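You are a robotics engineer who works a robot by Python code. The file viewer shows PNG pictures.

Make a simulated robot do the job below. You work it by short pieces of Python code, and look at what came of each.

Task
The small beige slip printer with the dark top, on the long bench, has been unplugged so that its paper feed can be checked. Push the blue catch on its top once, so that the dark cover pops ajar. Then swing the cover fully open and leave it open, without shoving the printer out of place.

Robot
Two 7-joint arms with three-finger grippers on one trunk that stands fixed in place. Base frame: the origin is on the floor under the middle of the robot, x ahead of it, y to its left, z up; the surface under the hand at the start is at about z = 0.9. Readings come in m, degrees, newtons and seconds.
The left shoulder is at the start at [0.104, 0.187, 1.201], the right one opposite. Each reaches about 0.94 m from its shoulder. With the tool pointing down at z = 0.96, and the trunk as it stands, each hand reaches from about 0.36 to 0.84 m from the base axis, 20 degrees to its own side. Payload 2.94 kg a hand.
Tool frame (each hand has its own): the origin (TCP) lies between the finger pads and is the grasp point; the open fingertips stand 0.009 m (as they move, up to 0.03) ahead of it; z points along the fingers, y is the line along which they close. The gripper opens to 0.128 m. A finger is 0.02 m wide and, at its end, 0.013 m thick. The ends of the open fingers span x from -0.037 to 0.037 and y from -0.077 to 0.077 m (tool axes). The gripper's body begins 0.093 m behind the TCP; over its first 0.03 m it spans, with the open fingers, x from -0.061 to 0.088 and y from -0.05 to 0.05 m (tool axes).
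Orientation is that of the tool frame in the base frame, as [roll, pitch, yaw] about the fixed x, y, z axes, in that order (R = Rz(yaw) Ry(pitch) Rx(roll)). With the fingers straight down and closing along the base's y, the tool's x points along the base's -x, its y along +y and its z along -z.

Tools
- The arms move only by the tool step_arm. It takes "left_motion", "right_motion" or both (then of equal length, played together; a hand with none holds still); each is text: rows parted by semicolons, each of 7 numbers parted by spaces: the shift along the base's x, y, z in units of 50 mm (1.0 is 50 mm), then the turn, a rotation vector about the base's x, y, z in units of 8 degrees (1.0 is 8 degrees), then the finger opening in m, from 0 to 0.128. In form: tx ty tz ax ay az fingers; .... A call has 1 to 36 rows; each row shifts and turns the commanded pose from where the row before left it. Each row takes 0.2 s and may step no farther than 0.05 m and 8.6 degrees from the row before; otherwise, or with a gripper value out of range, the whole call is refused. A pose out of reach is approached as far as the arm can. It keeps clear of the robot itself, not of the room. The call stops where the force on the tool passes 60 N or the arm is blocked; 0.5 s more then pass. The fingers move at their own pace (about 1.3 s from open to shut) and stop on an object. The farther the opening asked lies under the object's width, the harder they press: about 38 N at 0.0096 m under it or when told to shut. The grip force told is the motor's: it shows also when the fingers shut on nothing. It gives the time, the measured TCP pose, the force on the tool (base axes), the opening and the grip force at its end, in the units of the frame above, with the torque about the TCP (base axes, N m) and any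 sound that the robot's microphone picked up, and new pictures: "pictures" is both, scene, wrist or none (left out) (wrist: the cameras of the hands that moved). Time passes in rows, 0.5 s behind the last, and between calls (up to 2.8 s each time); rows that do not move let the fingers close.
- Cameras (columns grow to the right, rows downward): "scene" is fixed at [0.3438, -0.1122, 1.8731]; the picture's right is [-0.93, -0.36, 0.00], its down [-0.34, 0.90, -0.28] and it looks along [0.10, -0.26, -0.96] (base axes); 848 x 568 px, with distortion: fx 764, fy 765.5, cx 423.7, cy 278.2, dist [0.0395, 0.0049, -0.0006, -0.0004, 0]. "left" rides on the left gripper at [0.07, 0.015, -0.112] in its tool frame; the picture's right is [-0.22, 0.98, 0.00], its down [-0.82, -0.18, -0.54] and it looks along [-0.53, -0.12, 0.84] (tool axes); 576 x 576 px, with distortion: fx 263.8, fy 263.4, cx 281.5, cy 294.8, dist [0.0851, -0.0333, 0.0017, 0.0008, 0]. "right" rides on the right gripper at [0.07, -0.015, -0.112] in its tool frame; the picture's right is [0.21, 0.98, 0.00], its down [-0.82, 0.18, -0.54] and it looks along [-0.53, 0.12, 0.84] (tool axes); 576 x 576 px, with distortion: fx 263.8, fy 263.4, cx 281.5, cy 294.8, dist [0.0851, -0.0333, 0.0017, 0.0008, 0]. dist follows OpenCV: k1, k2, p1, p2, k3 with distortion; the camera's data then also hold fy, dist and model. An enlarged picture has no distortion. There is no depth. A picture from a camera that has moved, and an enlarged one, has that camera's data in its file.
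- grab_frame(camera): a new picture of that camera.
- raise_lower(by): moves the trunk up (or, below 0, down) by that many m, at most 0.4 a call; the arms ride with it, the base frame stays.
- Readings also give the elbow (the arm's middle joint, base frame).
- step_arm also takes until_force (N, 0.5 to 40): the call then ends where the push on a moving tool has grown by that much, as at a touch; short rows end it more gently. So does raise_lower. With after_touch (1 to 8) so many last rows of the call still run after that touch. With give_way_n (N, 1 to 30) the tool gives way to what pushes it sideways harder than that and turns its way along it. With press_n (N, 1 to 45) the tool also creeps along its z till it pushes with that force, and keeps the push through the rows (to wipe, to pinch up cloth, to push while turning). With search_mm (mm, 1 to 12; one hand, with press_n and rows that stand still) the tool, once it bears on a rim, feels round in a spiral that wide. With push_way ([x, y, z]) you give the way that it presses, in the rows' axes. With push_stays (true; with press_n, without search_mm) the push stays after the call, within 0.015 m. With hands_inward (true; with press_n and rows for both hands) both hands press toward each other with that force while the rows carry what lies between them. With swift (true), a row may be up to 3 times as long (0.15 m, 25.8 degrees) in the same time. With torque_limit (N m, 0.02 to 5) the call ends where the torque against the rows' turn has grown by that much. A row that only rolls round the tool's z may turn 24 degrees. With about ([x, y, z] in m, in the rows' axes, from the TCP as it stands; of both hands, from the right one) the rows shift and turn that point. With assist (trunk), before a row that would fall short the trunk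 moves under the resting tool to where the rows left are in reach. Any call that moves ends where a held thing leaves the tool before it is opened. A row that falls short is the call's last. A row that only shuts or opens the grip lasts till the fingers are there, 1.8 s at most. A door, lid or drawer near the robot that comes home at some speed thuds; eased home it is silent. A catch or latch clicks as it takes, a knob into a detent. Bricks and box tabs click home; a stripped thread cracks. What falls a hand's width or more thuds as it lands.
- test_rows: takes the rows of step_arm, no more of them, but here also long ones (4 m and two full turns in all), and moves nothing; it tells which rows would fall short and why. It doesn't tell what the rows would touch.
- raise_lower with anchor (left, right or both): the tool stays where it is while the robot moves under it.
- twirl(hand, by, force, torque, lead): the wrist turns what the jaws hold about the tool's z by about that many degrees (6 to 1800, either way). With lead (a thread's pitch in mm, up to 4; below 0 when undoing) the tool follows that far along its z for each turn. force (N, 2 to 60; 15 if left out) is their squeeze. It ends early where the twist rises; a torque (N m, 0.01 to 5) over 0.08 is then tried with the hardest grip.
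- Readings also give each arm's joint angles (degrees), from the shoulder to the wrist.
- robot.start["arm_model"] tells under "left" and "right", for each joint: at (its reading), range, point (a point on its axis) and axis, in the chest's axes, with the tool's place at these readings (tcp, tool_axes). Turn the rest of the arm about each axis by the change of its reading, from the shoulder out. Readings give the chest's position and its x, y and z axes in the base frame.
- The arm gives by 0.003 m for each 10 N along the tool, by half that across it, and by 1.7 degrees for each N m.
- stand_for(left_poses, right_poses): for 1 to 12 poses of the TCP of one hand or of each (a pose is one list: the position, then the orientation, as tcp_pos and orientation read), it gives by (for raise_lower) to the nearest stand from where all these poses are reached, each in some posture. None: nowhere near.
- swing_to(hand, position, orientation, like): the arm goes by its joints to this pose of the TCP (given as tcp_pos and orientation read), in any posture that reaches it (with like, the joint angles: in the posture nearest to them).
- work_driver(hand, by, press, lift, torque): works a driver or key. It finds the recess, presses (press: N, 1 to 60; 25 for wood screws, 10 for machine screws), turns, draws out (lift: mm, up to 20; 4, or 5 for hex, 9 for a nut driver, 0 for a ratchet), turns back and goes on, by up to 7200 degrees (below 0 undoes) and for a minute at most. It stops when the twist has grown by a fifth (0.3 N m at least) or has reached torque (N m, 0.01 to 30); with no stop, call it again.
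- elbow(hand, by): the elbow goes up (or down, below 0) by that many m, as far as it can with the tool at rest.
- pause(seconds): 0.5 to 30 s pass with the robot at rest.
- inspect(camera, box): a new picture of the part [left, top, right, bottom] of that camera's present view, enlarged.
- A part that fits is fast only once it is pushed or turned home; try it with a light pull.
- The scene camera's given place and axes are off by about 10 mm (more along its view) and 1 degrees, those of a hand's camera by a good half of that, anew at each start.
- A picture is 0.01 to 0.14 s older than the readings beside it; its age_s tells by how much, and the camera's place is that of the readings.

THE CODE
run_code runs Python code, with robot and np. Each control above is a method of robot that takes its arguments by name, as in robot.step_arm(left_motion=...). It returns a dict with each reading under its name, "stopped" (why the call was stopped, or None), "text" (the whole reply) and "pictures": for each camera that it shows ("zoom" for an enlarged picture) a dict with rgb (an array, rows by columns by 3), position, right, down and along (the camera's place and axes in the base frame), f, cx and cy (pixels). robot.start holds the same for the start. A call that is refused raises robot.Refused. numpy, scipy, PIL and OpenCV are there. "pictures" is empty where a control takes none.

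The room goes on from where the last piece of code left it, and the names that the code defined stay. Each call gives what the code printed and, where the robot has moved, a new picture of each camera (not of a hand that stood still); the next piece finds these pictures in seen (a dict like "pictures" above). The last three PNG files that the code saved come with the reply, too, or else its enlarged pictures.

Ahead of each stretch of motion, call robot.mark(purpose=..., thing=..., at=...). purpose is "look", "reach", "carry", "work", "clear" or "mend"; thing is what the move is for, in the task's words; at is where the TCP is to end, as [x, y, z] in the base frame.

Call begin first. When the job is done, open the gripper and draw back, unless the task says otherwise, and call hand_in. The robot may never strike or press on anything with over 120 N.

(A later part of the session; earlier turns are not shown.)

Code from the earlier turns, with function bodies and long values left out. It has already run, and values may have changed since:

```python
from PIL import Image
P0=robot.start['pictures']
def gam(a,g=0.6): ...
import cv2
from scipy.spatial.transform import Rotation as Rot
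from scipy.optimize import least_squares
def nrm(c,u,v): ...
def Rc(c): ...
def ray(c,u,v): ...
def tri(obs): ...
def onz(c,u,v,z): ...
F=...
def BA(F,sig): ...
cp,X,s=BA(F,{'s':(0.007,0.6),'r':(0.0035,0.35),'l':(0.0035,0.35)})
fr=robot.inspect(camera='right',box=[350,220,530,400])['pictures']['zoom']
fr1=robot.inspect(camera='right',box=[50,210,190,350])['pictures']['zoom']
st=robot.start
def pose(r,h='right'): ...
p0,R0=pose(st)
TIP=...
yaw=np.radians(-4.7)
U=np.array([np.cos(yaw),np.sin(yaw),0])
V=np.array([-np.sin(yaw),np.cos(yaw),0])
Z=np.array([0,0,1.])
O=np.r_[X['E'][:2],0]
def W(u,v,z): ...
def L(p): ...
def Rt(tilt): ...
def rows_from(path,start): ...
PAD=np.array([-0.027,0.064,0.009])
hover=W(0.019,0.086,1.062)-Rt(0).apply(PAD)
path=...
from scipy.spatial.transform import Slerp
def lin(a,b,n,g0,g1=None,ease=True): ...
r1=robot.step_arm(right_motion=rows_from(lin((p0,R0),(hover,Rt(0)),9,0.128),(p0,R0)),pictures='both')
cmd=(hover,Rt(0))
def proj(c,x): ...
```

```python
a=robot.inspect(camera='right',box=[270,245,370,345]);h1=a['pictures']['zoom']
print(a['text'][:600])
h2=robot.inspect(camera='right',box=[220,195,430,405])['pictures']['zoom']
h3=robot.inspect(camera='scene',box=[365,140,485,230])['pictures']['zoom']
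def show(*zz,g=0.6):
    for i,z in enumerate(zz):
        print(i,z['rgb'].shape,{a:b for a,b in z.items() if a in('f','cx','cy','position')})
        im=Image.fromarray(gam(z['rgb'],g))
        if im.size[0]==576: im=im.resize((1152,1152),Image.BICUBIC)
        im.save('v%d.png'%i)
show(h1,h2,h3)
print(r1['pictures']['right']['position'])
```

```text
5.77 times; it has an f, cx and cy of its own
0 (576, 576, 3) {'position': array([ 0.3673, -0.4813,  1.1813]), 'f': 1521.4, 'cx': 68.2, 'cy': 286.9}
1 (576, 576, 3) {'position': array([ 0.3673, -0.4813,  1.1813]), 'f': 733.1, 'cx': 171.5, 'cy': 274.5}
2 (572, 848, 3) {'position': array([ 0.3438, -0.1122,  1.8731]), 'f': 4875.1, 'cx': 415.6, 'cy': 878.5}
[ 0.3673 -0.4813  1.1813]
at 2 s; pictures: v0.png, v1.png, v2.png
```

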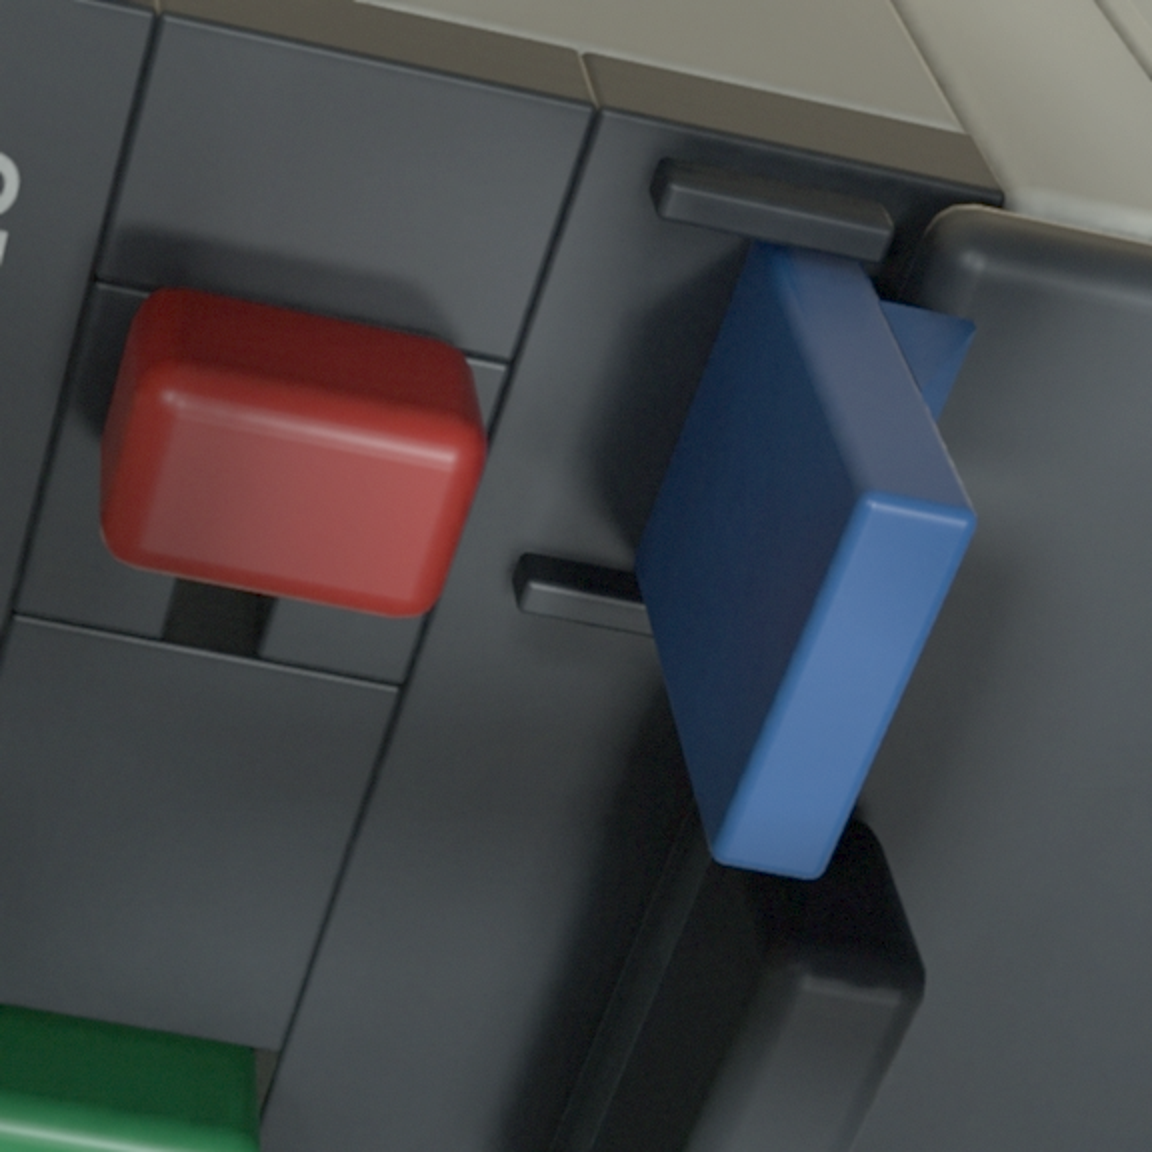

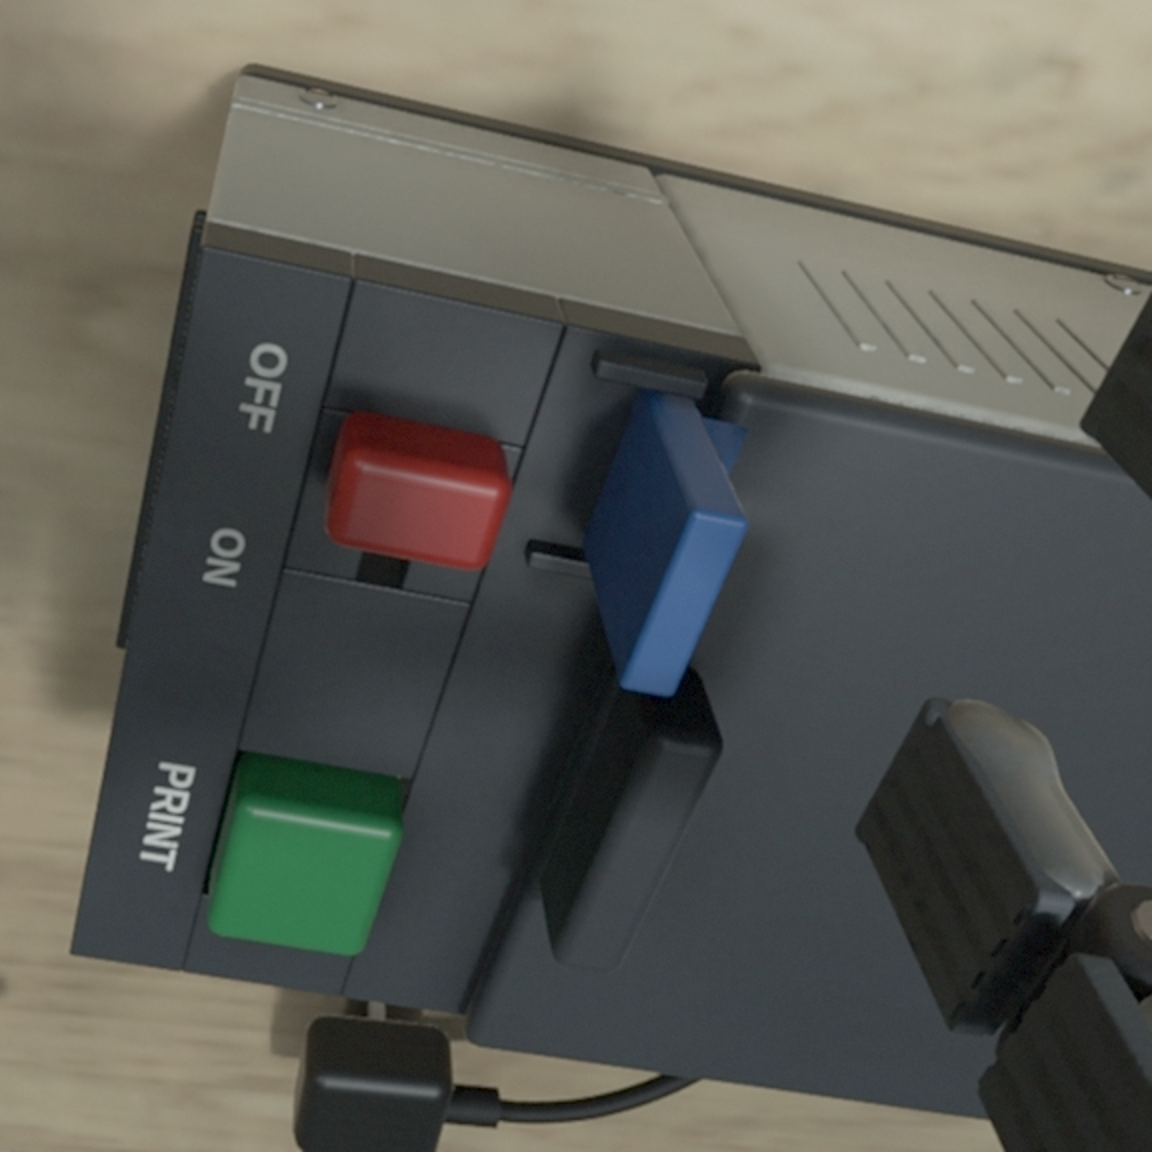

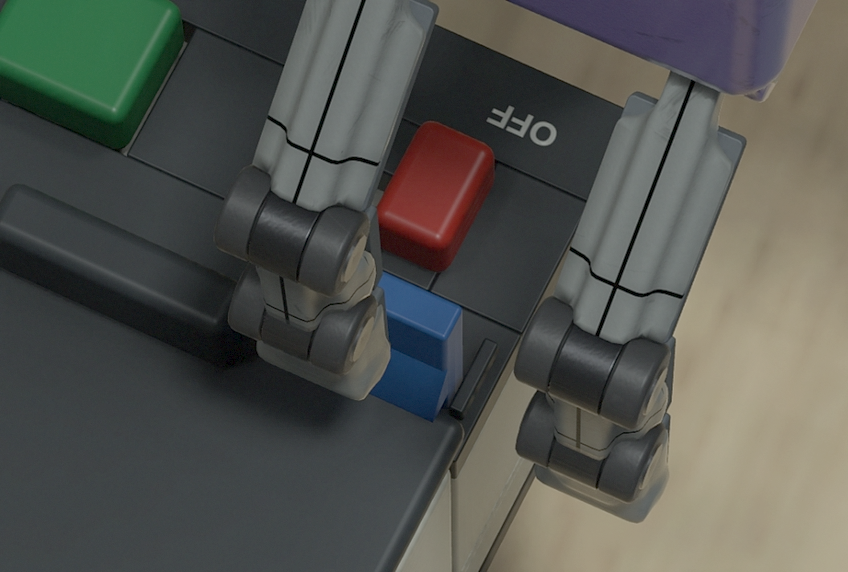

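```python
add={'A':(h1,432,245),'B':(h1,489,255),'C':(h1,355,431),'D':(h1,410,441),'E':(h2,100,123),'F':(h2,35,476.5),'hook-':(h1,488,161.5),
'seam1':(h1,79.5,7),'seam2':(h1,299,54),'seam3':(h1,6.5,306.5),'seam4':(h1,200.5,343.5),'red-+':(h1,225,228),'red--':(h1,86,199),'green-+':(h2,192,414),'covc--':(h2,367,187),
'knot':(r1['pictures']['right'],447.5,191),'k3':(r1['pictures']['right'],540,105),'k4':(r1['pictures']['right'],321.5,69),'knot2':(r1['pictures']['right'],263.5,140.5)}
F2={k:list(v) for k,v in F.items()}
for k,o in add.items(): F2[k].append(('r',)+o)
def BA(F,sig,known=[]):
    cams=list(sig);names=list(F)
    X0=np.array([tri([x[1:] for x in F[k]])[0] for k in names])
    def res(p):
        r=[]
        cp={c:p[6*i:6*i+6] for i,c in enumerate(cams)}
        RR={c:Rot.from_rotvec(cp[c][3:]).as_matrix() for c in cams}
        X=p[6*len(cams):].reshape(-1,3)
        for c in cams: r+=list(cp[c][:3]/sig[c][0])+list(cp[c][3:]/np.radians(sig[c][1]))
        def e(x,cn,c,u,v):
            q=RR[cn].T@(Rc(c).T@(x-c['position'])-cp[cn][:3]);return q[:2]/q[2]-nrm(c,u,v),q[2]
        for k,x in zip(names,X):
            for cn,c,u,v in F[k]:
                r+=list(e(x,cn,c,u,v)[0]/max(1.2/c['f'],0.0003 if cn=='s' else 0.0008))
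        for x,cn,c,u,v,s in known:
            d,z=e(x,cn,c,u,v);r+=list(d*z/s)
        return np.array(r)
    s=least_squares(res,np.r_[np.zeros(6*len(cams)),X0.ravel()],loss='soft_l1',x_scale=0.01)
    p=s.x
    return {c:p[6*i:6*i+6] for i,c in enumerate(cams)},dict(zip(names,p[6*len(cams):].reshape(-1,3))),s
SIG={'s':(0.008,0.7),'r':(0.0035,0.35),'l':(0.0035,0.35)}
known=[(p0+R0.apply(t),'r',c,u,v,0.001) for t,c,u,v in TIP]
for kn in ([],known):
    cp,X,s=BA(F2,SIG,kn)
    print(cp,np.sqrt(np.mean(s.fun**2)))
    for k in X: print(k,L(X[k]))
p1,R1=pose(r1)
print('pad',L(p1+R1.apply(PAD)))
```

```text
{'s': array([ 0.0065,  0.0143,  0.0045, -0.0067, -0.0079,  0.0032]), 'r': array([-0.0016,  0.0041,  0.0002, -0.004 ,  0.0016, -0.    ]), 'l': array([-0.0008, -0.0006, -0.    , -0.0052,  0.0022,  0.0014])} 0.6299755269110064
A [0.0086 0.0672 1.0318]
B [0.0086 0.0742 1.0317]
C [0.0362 0.0671 1.0322]
D [0.0361 0.0742 1.0324]
E [0.0022 0.003  0.9969]
F [0.1416 0.0027 0.9972]
hook- [0.0084 0.0805 1.0061]
hook+ [0.0365 0.0805 1.0059]
ramp- [0.0088 0.0743 1.0168]
bot [0.004  0.2023 0.8988]
knot [-0.0495  0.1822  0.8965]
knot2 [-0.0549 -0.0067  0.8975]
seam1 [0.0023 0.024  0.9974]
seam2 [0.0026 0.054  0.997 ]
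seam3 [0.0502 0.024  0.9973]
seam4 [0.0505 0.0535 0.9973]
red-+ [0.0226 0.0482 1.0114]
red-- [0.0224 0.0294 1.0114]
green-+ [0.0911 0.0497 1.0067]
grip-+ [0.05   0.0867 1.0241]
covc-+ [0.0035 0.1984 1.0013]
covc-- [0.0032 0.0775 1.002 ]
covc+- [0.1424 0.0775 1.0019]
covc++ [0.1415 0.1987 1.0034]
hinge- [0.0179 0.2044 1.0014]
hinge+ [0.1304 0.2035 1.0033]
k3 [-0.1286  0.2203  0.8954]
k4 [-0.1125  0.0304  0.8961]
roll1 [0.258  0.4396 0.9747]
roll2 [0.3487 0.4466 0.9743]
T [-0.0991  0.4161  0.9154]
{'s': array([ 0.0081,  0.0124,  0.0038, -0.0067, -0.0058,  0.0034]), 'r': array([-0.0043,  0.0022, -0.0024, -0.0035,  0.0026,  0.0006]), 'l': array([-0.0032, -0.0011, -0.0012, -0.004 ,  0.0001,  0.0014])} 0.6208013638723359
A [0.0062 0.0642 1.0328]
B [0.0062 0.0712 1.0326]
C [0.0338 0.064  1.0332]
D [0.0338 0.0712 1.0334]
E [-0.0003 -0.      0.998 ]
F [ 0.139  -0.0004  0.9982]
hook- [0.006  0.0774 1.0071]
hook+ [0.034  0.0774 1.0069]
ramp- [0.0064 0.0713 1.0177]
bot [0.0014 0.1993 0.9001]
knot [-0.0521  0.1792  0.8978]
knot2 [-0.0576 -0.0097  0.899 ]
seam1 [-0.0002  0.021   0.9985]
seam2 [0.0002 0.0509 0.9981]
seam3 [0.0477 0.0209 0.9984]
seam4 [0.048  0.0505 0.9983]
red-+ [0.0202 0.0452 1.0124]
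red-- [0.0199 0.0263 1.0124]
green-+ [0.0886 0.0466 1.0077]
grip-+ [0.0476 0.0836 1.0251]
covc-+ [0.0012 0.1955 1.0022]
covc-- [0.0008 0.0745 1.0031]
covc+- [0.1399 0.0744 1.0029]
covc++ [0.1391 0.1956 1.0045]
hinge- [0.0155 0.2014 1.0024]
hinge+ [0.128  0.2005 1.0043]
k3 [-0.1312  0.2174  0.8967]
k4 [-0.1151  0.0274  0.8975]
roll1 [0.2559 0.4364 0.9749]
roll2 [0.346  0.4433 0.9755]
T [-0.1015  0.4131  0.9169]
pad [0.0202 0.0861 1.0609]
at 2 s; pictures: none, as the robot has not moved
```

```python
def brief(r):
    p,R=pose(r)
    f=np.array(r['right_wrist_force'])
    print('stopped',r['stopped'],'tcp',L(p),'pad',L(p+R.apply(PAD)),'F',np.array([f@U,f@V,f[2]]),'gap',r['right_finger_gap'])
    print([l for l in r['text'].split('\n') if not l.startswith(('left_','chest','trunk'))])
low=W(0.019,0.079,1.0225)-Rt(0).apply(PAD)
robot.mark(purpose='reach',thing='blue catch',at=low.tolist())
r2=robot.step_arm(right_motion=rows_from(lin(cmd,(low,Rt(0)),4,0.128),cmd),until_force=6)
brief(r2)
if not r2['stopped']:
    cmd=(low,Rt(0))
    end=low-0.0145*V
    robot.mark(purpose='work',thing='blue catch',at=end.tolist())
    r3=robot.step_arm(right_motion=rows_from(lin(cmd,(end,Rt(0)),9,0.128,ease=False),cmd),until_force=6)
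    brief(r3)
    if not r3['stopped']: cmd=(end,Rt(0))
    show(robot.inspect(camera='right',box=[230,220,470,460])['pictures']['zoom'],robot.inspect(camera='left',box=[20,190,200,370])['pictures']['zoom'])
```

```text
stopped None tcp [-0.0072  0.0155  1.0307] pad [0.0193 0.0797 1.0215] F [ 0.0082 -0.0997 -1.1   ] gap 0.128
['clock: 4.3', 'right_tcp_pos: [0.4359, -0.4776, 1.0307]', 'right_orientation: [-180.0, -0.4, 175.7]', 'right_wrist_force: [0.0, -0.1, -1.1]', 'right_torque: [-0.04, 0.01, 0.01]', 'right_finger_gap: 0.128', 'right_grasp_force: 0.0', 'right_joint angles: [66.3, 125.1, -47.6, 110.5, 115.7, -74.2, 16.1]', 'right_elbow: [0.1117, -0.5186, 1.3487]', "right joints allow a turn about the tool's z of: [170.0, -190.0]"]
stopped None tcp [-0.0059  0.0012  1.0312] pad [0.0212 0.0651 1.022 ] F [-0.4724  0.8642  1.2   ] gap 0.128
['clock: 6.6', 'right_tcp_pos: [0.436, -0.492, 1.0312]', 'right_orientation: [-179.8, 0.1, 175.2]', 'right_wrist_force: [-0.4, 0.9, 1.2]', 'right_torque: [0.09, -0.05, 0.02]', 'right_finger_gap: 0.128', 'right_grasp_force: 0.0', 'right_joint angles: [66.1, 125.9, -48.9, 109.0, 116.1, -73.4, 14.0]', 'right_elbow: [0.1077, -0.5137, 1.3509]', "right joints allow a turn about the tool's z of: [180.0, -180.0]"]
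0 (576, 576, 3) {'position': array([ 0.3651, -0.5009,  1.1436]), 'f': 647.5, 'cx': 127.7, 'cy': 182.5}
1 (576, 576, 3) {'position': array([ 0.3413, -0.0303,  1.4238]), 'f': 855.8, 'cx': 823.1, 'cy': 335.2}
at 7 s; pictures: scene, right, v0.png, v1.png
```

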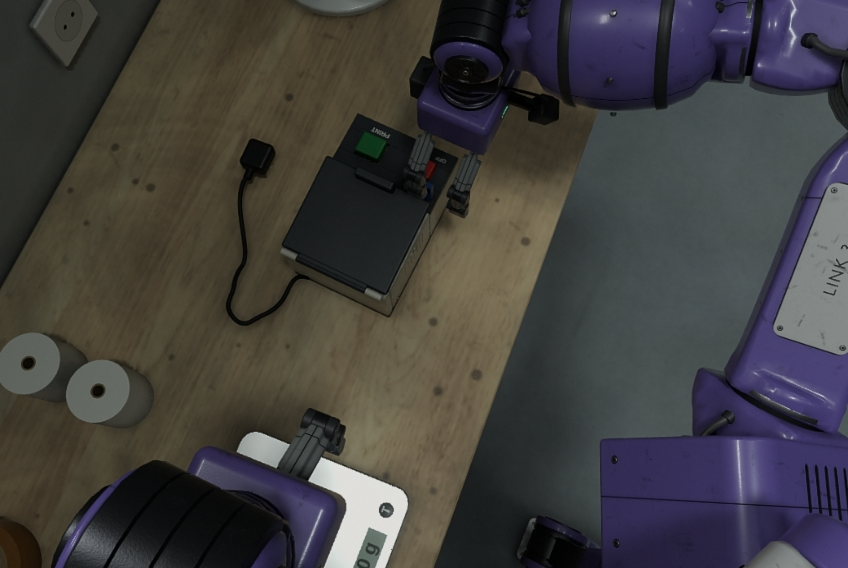

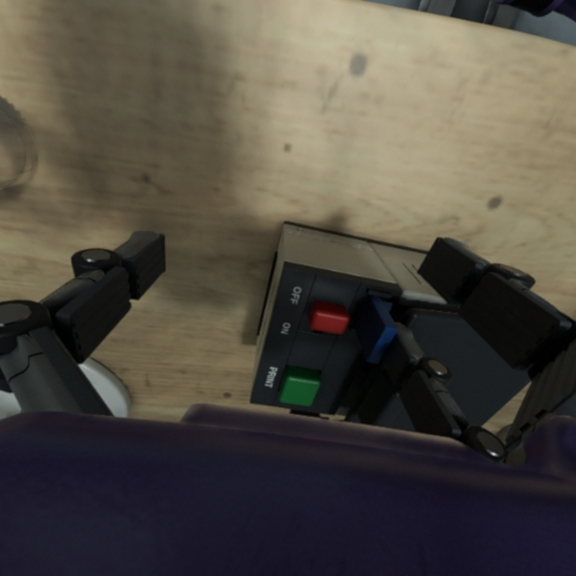

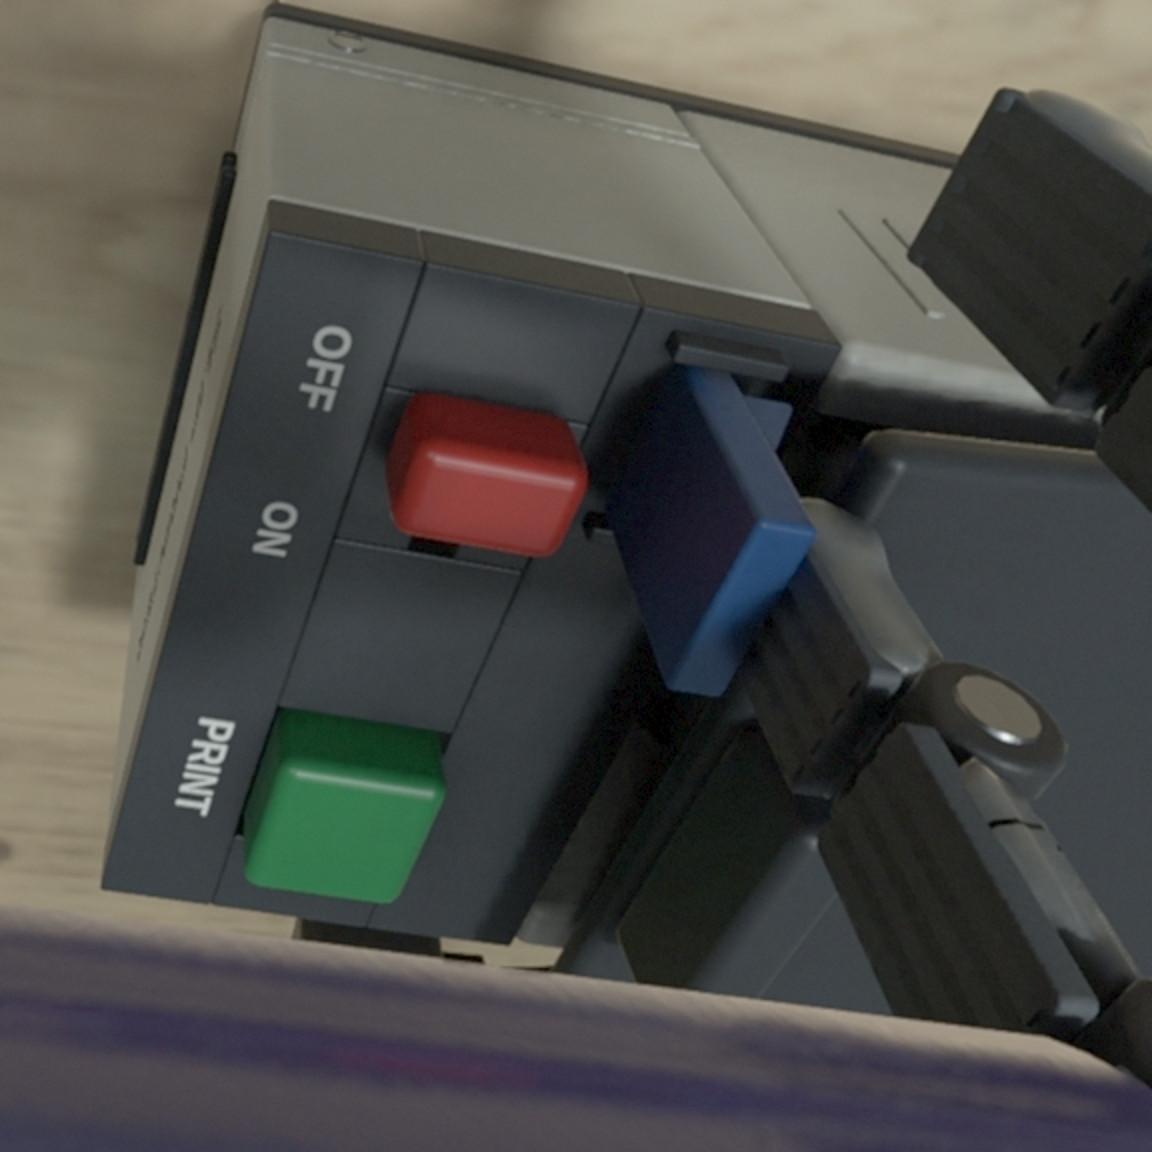

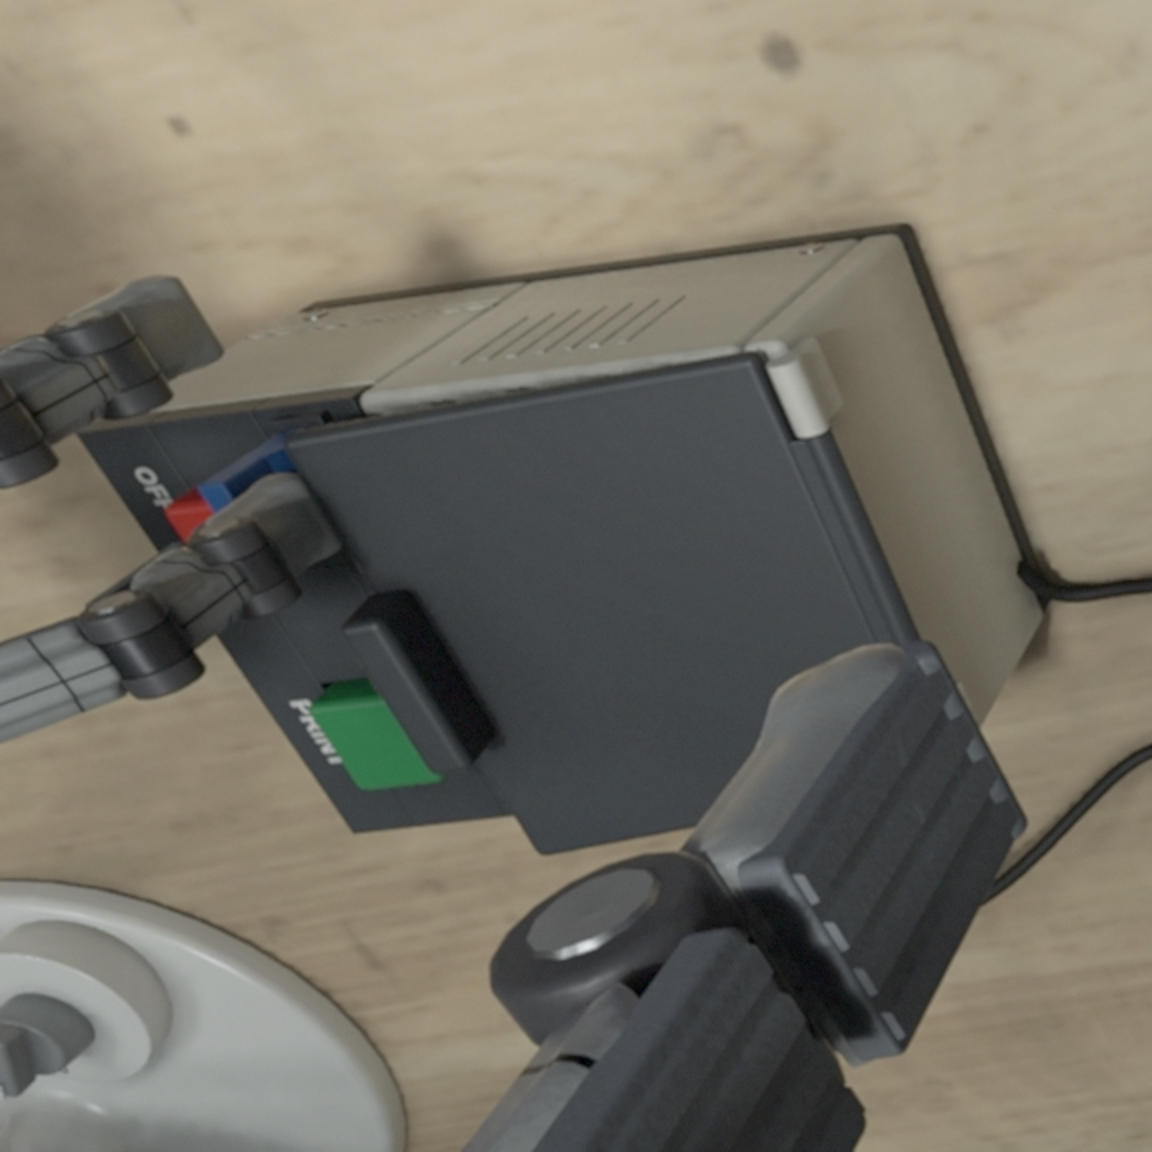

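```python
b=cmd[0]
path=[(b+0.003*V+0.003*Z,Rt(0),0.128),(b+0.006*V+0.009*Z,Rt(0),0.128),(b+0.006*V+0.022*Z,Rt(0),0.128),(b+0.004*V+0.040*Z+0.002*U,Rt(1),0.128),(b+0.055*Z+0.006*U,Rt(4),0.128),(b-0.004*V+0.063*Z+0.01*U,Rt(8),0.128)]
robot.mark(purpose='clear',thing='blue catch',at=path[-1][0].tolist())
r4=robot.step_arm(right_motion=rows_from(path,cmd));cmd=path[-1][:2]
brief(r4)
j1=robot.inspect(camera='right',box=[215,170,455,410])['pictures']['zoom'];j2=robot.inspect(camera='left',box=[20,190,200,370])['pictures']['zoom'];j3=robot.inspect(camera='scene',box=[260,100,480,330])['pictures']['zoom']
show(j1,j2,j3)
```

```text
stopped None tcp [ 0.0027 -0.0041  1.0937] pad [0.0296 0.0606 1.0936] F [-0.4901 -0.1406 -0.3   ] gap 0.128
['clock: 8.2', 'right_tcp_pos: [0.4442, -0.4979, 1.0937]', 'right_orientation: [172.2, 0.2, 175.4]', 'right_wrist_force: [-0.5, -0.1, -0.3]', 'right_torque: [-0.02, 0.02, 0.05]', 'right_finger_gap: 0.128', 'right_grasp_force: 0.1', 'right_joint angles: [69.8, 125.7, -46.3, 99.1, 126.1, -82.9, 6.0]', 'right_elbow: [0.1054, -0.5135, 1.35]', "right joints allow a turn about the tool's z of: [190.0, -180.0]"]
0 (576, 576, 3) {'position': array([ 0.3734, -0.5228,  1.2019]), 'f': 644.2, 'cx': 163.2, 'cy': 299.8}
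1 (576, 576, 3) {'position': array([ 0.3416, -0.0307,  1.4236]), 'f': 855.8, 'cx': 823.1, 'cy': 335.2}
2 (572, 848, 3) {'position': array([ 0.3438, -0.1122,  1.8731]), 'f': 1907.5, 'cx': 557.5, 'cy': 442.7}
at 8 s; pictures: scene, right, v0.png, v1.png, v2.png
```

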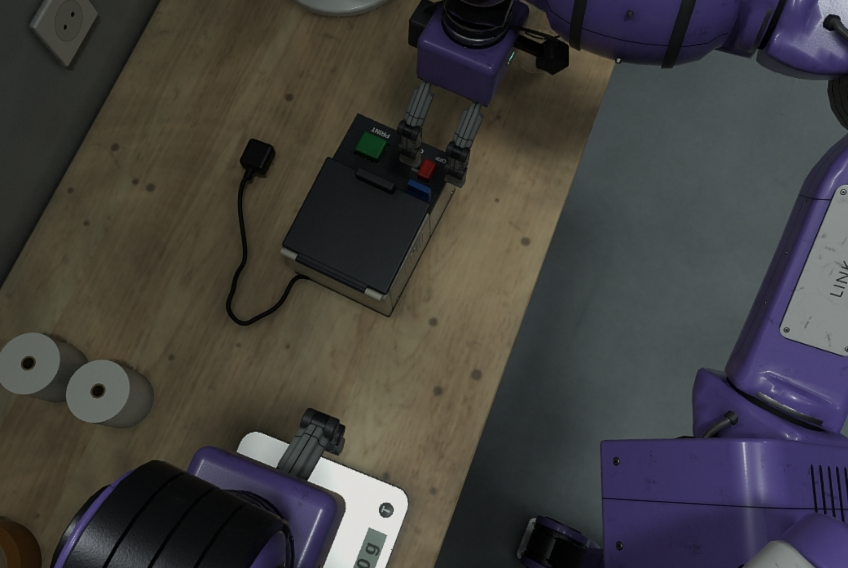

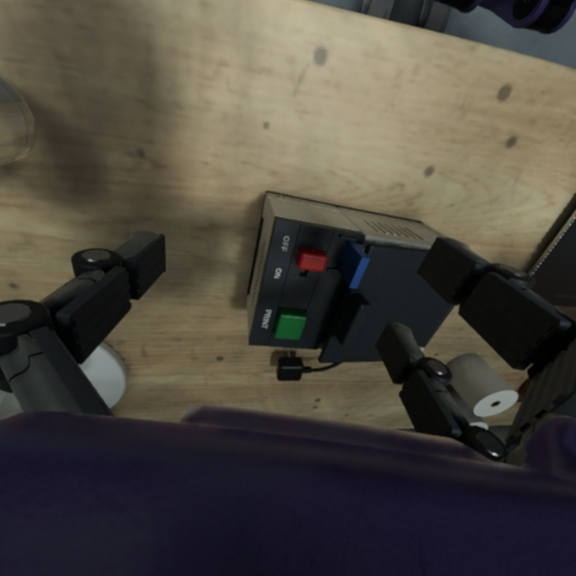

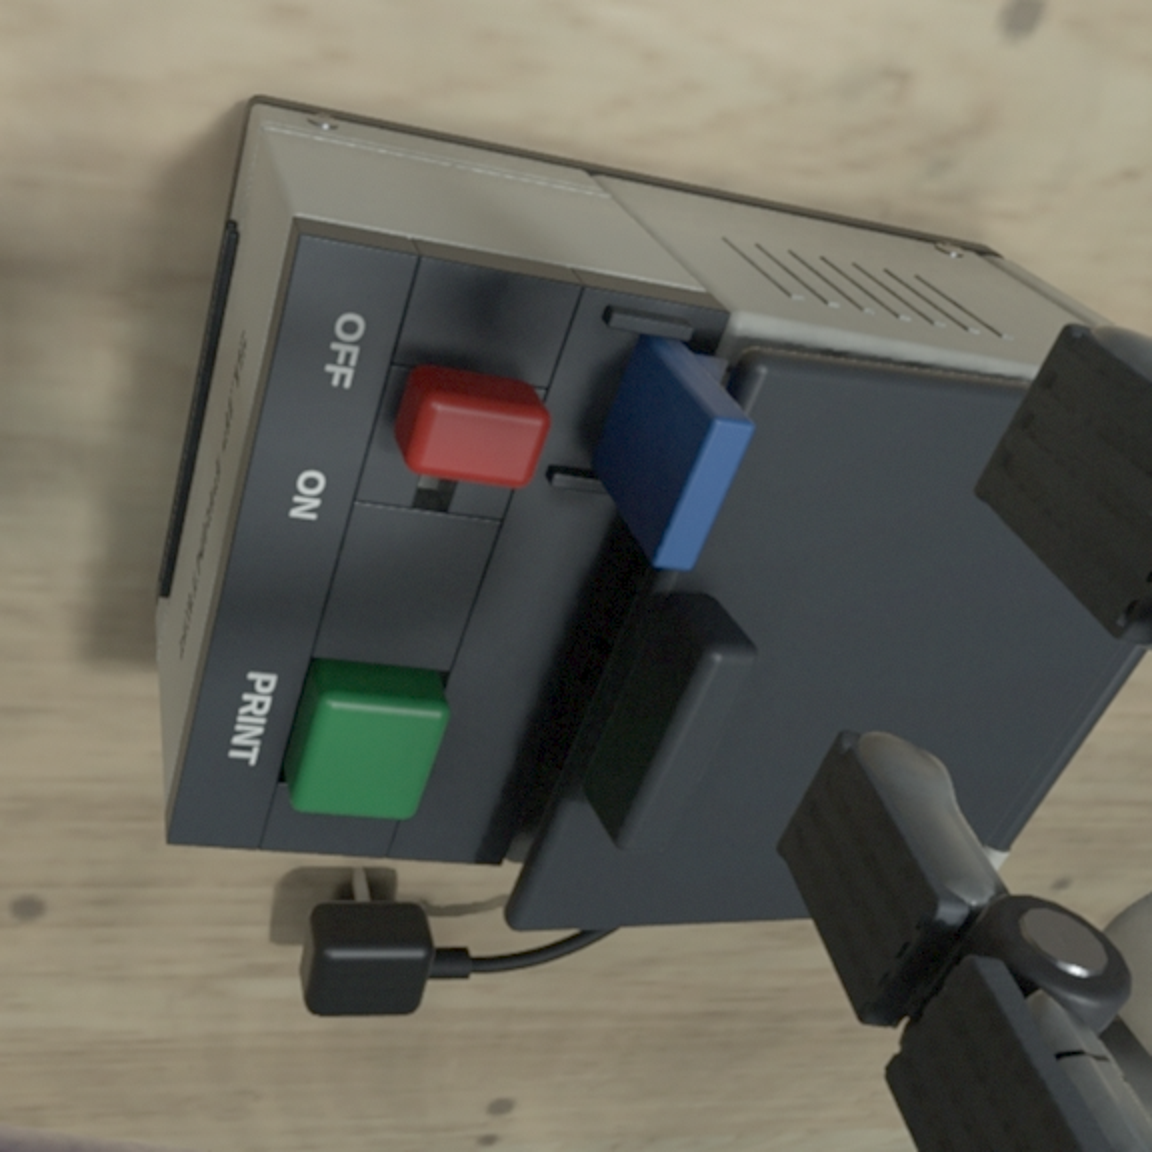

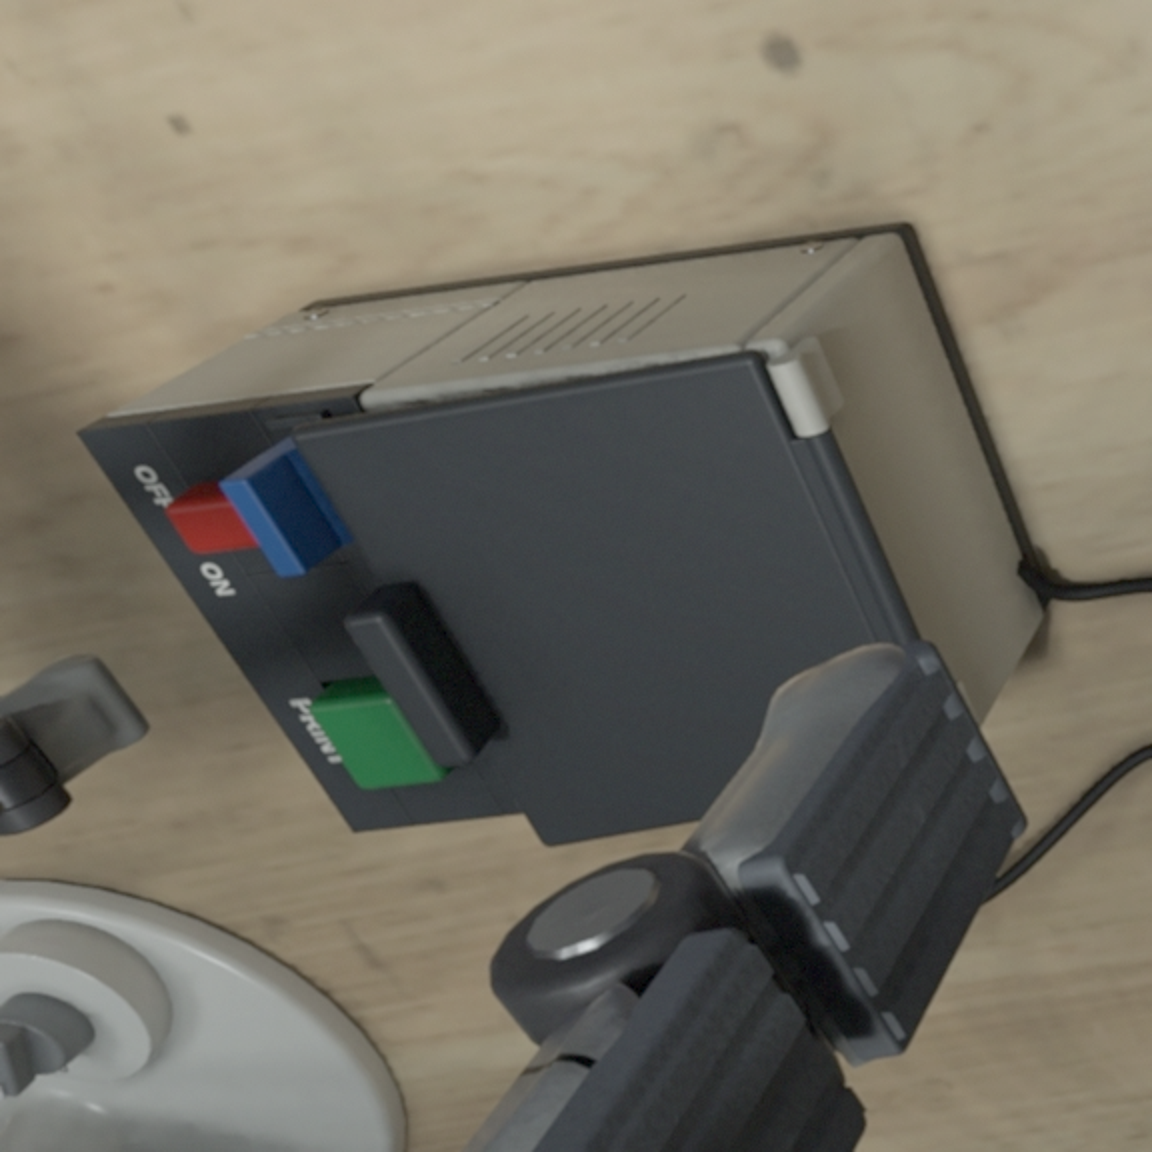

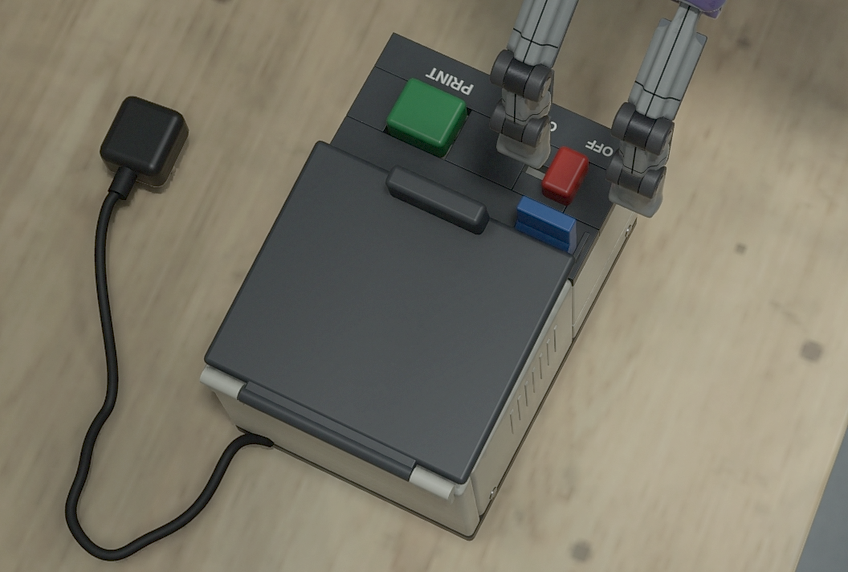

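```python
def cor(c,cn):
    R=Rc(c);d=dict(c);d['position']=np.array(c['position'])+R@cp[cn][:3]
    R2=R@Rot.from_rotvec(cp[cn][3:]).as_matrix();d['right'],d['down'],d['along']=R2.T;return d
def onu(c,px,py,u):
    p,d=ray(c,px,py);return L(p+d*(u-(p-O)@U)/(d@U))
J1,J2,J3=cor(j1,'r'),cor(j2,'l'),cor(j3,'s')
for n,o in {'covc+-':[(J1,258,464),(J2,273,422),(J3,317,141)],'covc--':[(J1,377,178),(J2,149,215),(J3,573,257)],'F':[(J1,83,421.5),(J2,177,415.5),(J3,393,33)],'A':[(J1,357,207),(J2,109,242),(J3,576,222)]}.items():
    x,e=tri(o);print(n,L(x),e)
k1=robot.inspect(camera='right',box=[290,280,385,375])['pictures']['zoom']
k2=robot.inspect(camera='right',box=[335,215,405,285])['pictures']['zoom']
k3=robot.inspect(camera='left',box=[0,270,70,350])['pictures']['zoom']
show(k1,k2,k3,g=0.45)
```

```text
covc+- [0.1389 0.0759 1.0181] [np.float64(0.3), np.float64(0.6), np.float64(0.8)]
covc-- [0.0017 0.0759 1.0154] [np.float64(0.3), np.float64(0.4), np.float64(0.7)]
F [ 0.1395 -0.001   0.9972] [np.float64(0.3), np.float64(0.2), np.float64(0.2)]
A [0.0061 0.064  1.0321] [np.float64(0.5), np.float64(1.0), np.float64(1.1)]
0 (576, 576, 3) {'position': array([ 0.3734, -0.5228,  1.2019]), 'f': 1609.2, 'cx': -49.5, 'cy': 90.5}
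1 (576, 576, 3) {'position': array([ 0.3734, -0.5228,  1.2019]), 'f': 2186.3, 'cx': -434.5, 'cy': 656.6}
2 (576, 576, 3) {'position': array([ 0.3416, -0.0307,  1.4236]), 'f': 1971.0, 'cx': 2049.8, 'cy': 180.6}
at 8 s; pictures: v0.png, v1.png, v2.png
```

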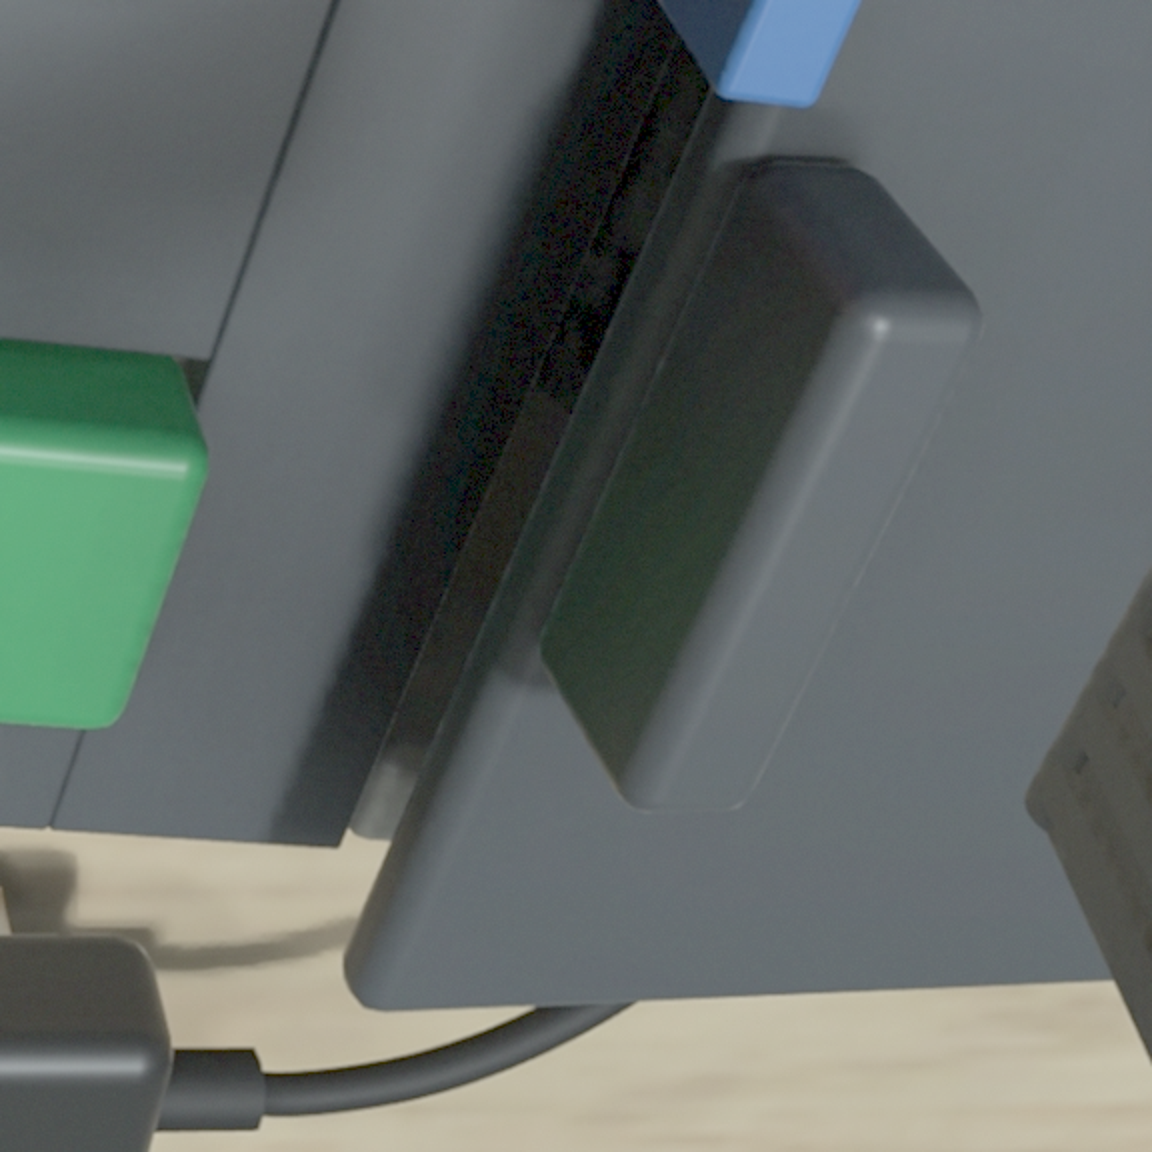

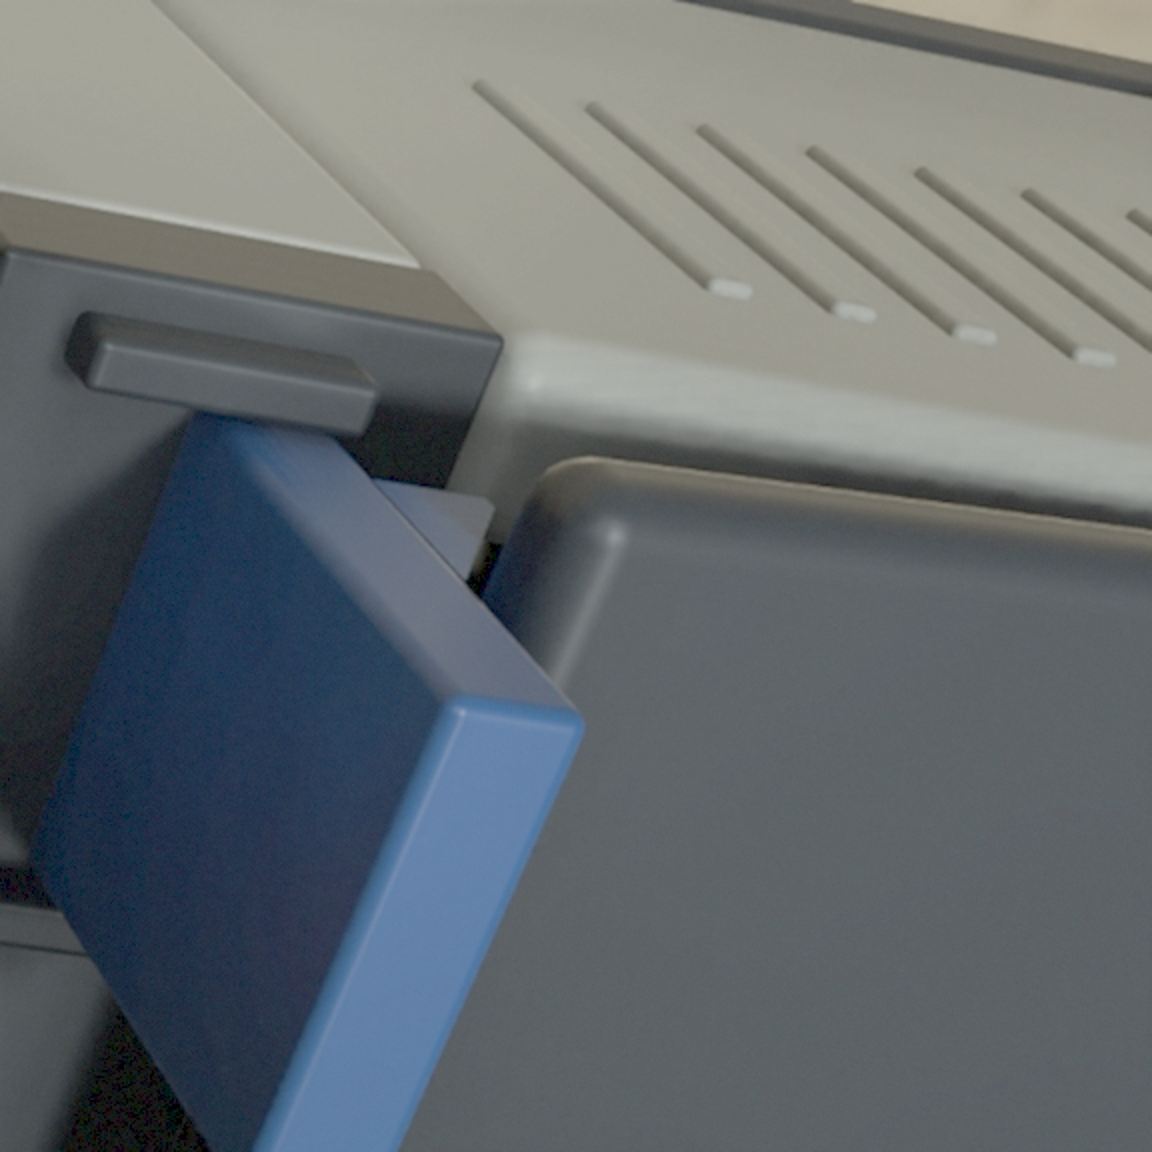

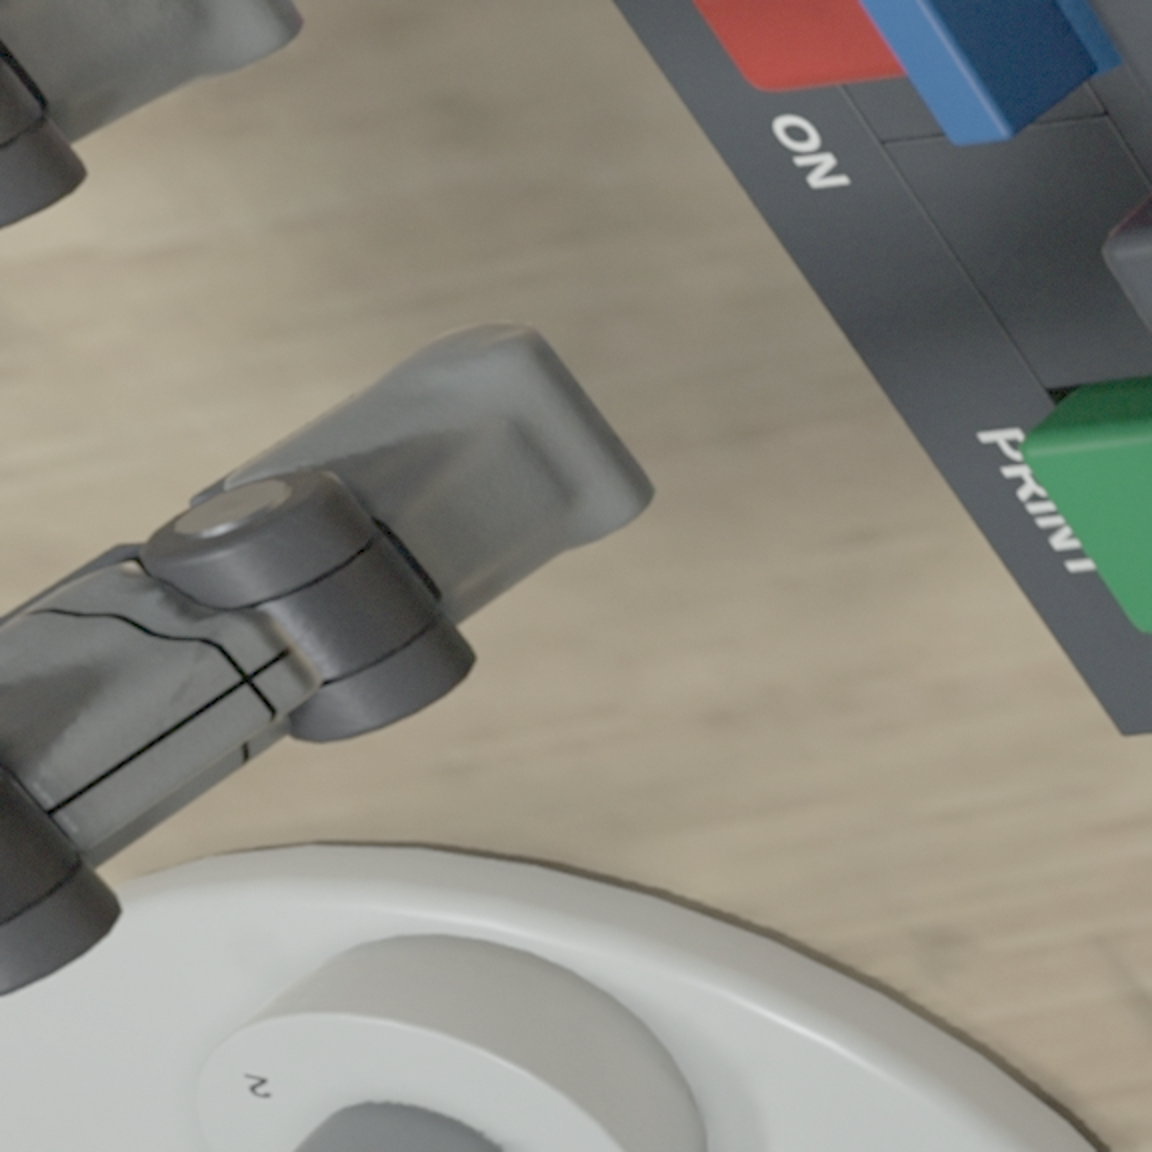

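```python
for z in (1.0,1.05,1.1,1.15,1.2): print(z,onz(cor(P0['right'],'r'),85,365,z),onz(cor(P0['right'],'r'),107,400,z),onz(cor(P0['left'],'l'),24,425,z))
G=0.055
LT=np.array([0,-G/2,0.029])
def tp(u,v,z,t): return (W(u,v,z)-Rt(t).apply(LT),Rt(t))
pre=tp(0.061,0.052,1.028,55)
path=lin(cmd,pre,10,0.128,G)
path=[(p,R,G) for p,R,g in path]
for p,R,g in path: print(L(p+R.apply([0,-0.064,0.009])),L(p+R.apply(LT)),L(p+R.apply([0,G/2,0.03])))
H=np.array([0.201,1.001])
def und(th,d,n=0):
    t=np.radians(th);er=np.array([-np.cos(t),np.sin(t)]);en=np.array([np.sin(t),np.cos(t)])
    return H+(0.127-d)*er+(-0.003+n)*en
more=[tp(0.061,0.08,1.009,55)+(G,)]+[tp(0.061,*und(th,d),t)+(G,) for th,d,t in ((30,0.025,55),(60,0.04,42),(90,0.04,28),(110,0.04,20),(125,0.04,20))]
print(robot.test_rows(right_motion=rows_from(path+more,cmd))['text'])
```

```text
1.0 [ 0.7728 -0.7594  1.    ] [ 0.8814 -0.7306  1.    ] [ 0.8575 -0.8382  1.    ]
1.05 [ 0.7091 -0.7212  1.05  ] [ 0.8037 -0.696   1.05  ] [ 0.7965 -0.7433  1.05  ]
1.1 [ 0.6454 -0.6829  1.1   ] [ 0.726  -0.6615  1.1   ] [ 0.7354 -0.6484  1.1   ]
1.15 [ 0.5818 -0.6447  1.15  ] [ 0.6483 -0.627   1.15  ] [ 0.6743 -0.5535  1.15  ]
1.2 [ 0.5181 -0.6064  1.2   ] [ 0.5706 -0.5925  1.2   ] [ 0.6132 -0.4586  1.2   ]
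[ 0.0037 -0.0639  1.0745] [ 0.0037 -0.0246  1.0607] [0.0037 0.0298 1.0686]
[ 0.0081 -0.0589  1.0686] [ 0.0081 -0.0189  1.0573] [0.0081 0.0349 1.0685]
[ 0.0147 -0.0512  1.0601] [ 0.0147 -0.0103  1.0525] [0.0147 0.0422 1.0687]
[ 0.0228 -0.0413  1.0501] [0.0228 0.0003 1.0471] [0.0228 0.0507 1.069 ]
[ 0.0315 -0.0296  1.0397] [0.0315 0.012  1.0417] [0.0315 0.0594 1.0696]
[ 0.0402 -0.0172  1.0299] [0.0402 0.0238 1.037 ] [0.0402 0.0675 1.0704]
[ 0.0483 -0.0053  1.0216] [0.0483 0.0347 1.0331] [0.0483 0.0744 1.0712]
[0.0549 0.0049 1.0151] [0.0549 0.0437 1.0303] [0.0549 0.0797 1.0719]
[0.0593 0.012  1.011 ] [0.0593 0.0498 1.0286] [0.0593 0.0831 1.0723]
[0.061  0.0147 1.0096] [0.061 0.052 1.028] [0.061  0.0844 1.0725]
every row is in reach
at 8 s; pictures: scene
```

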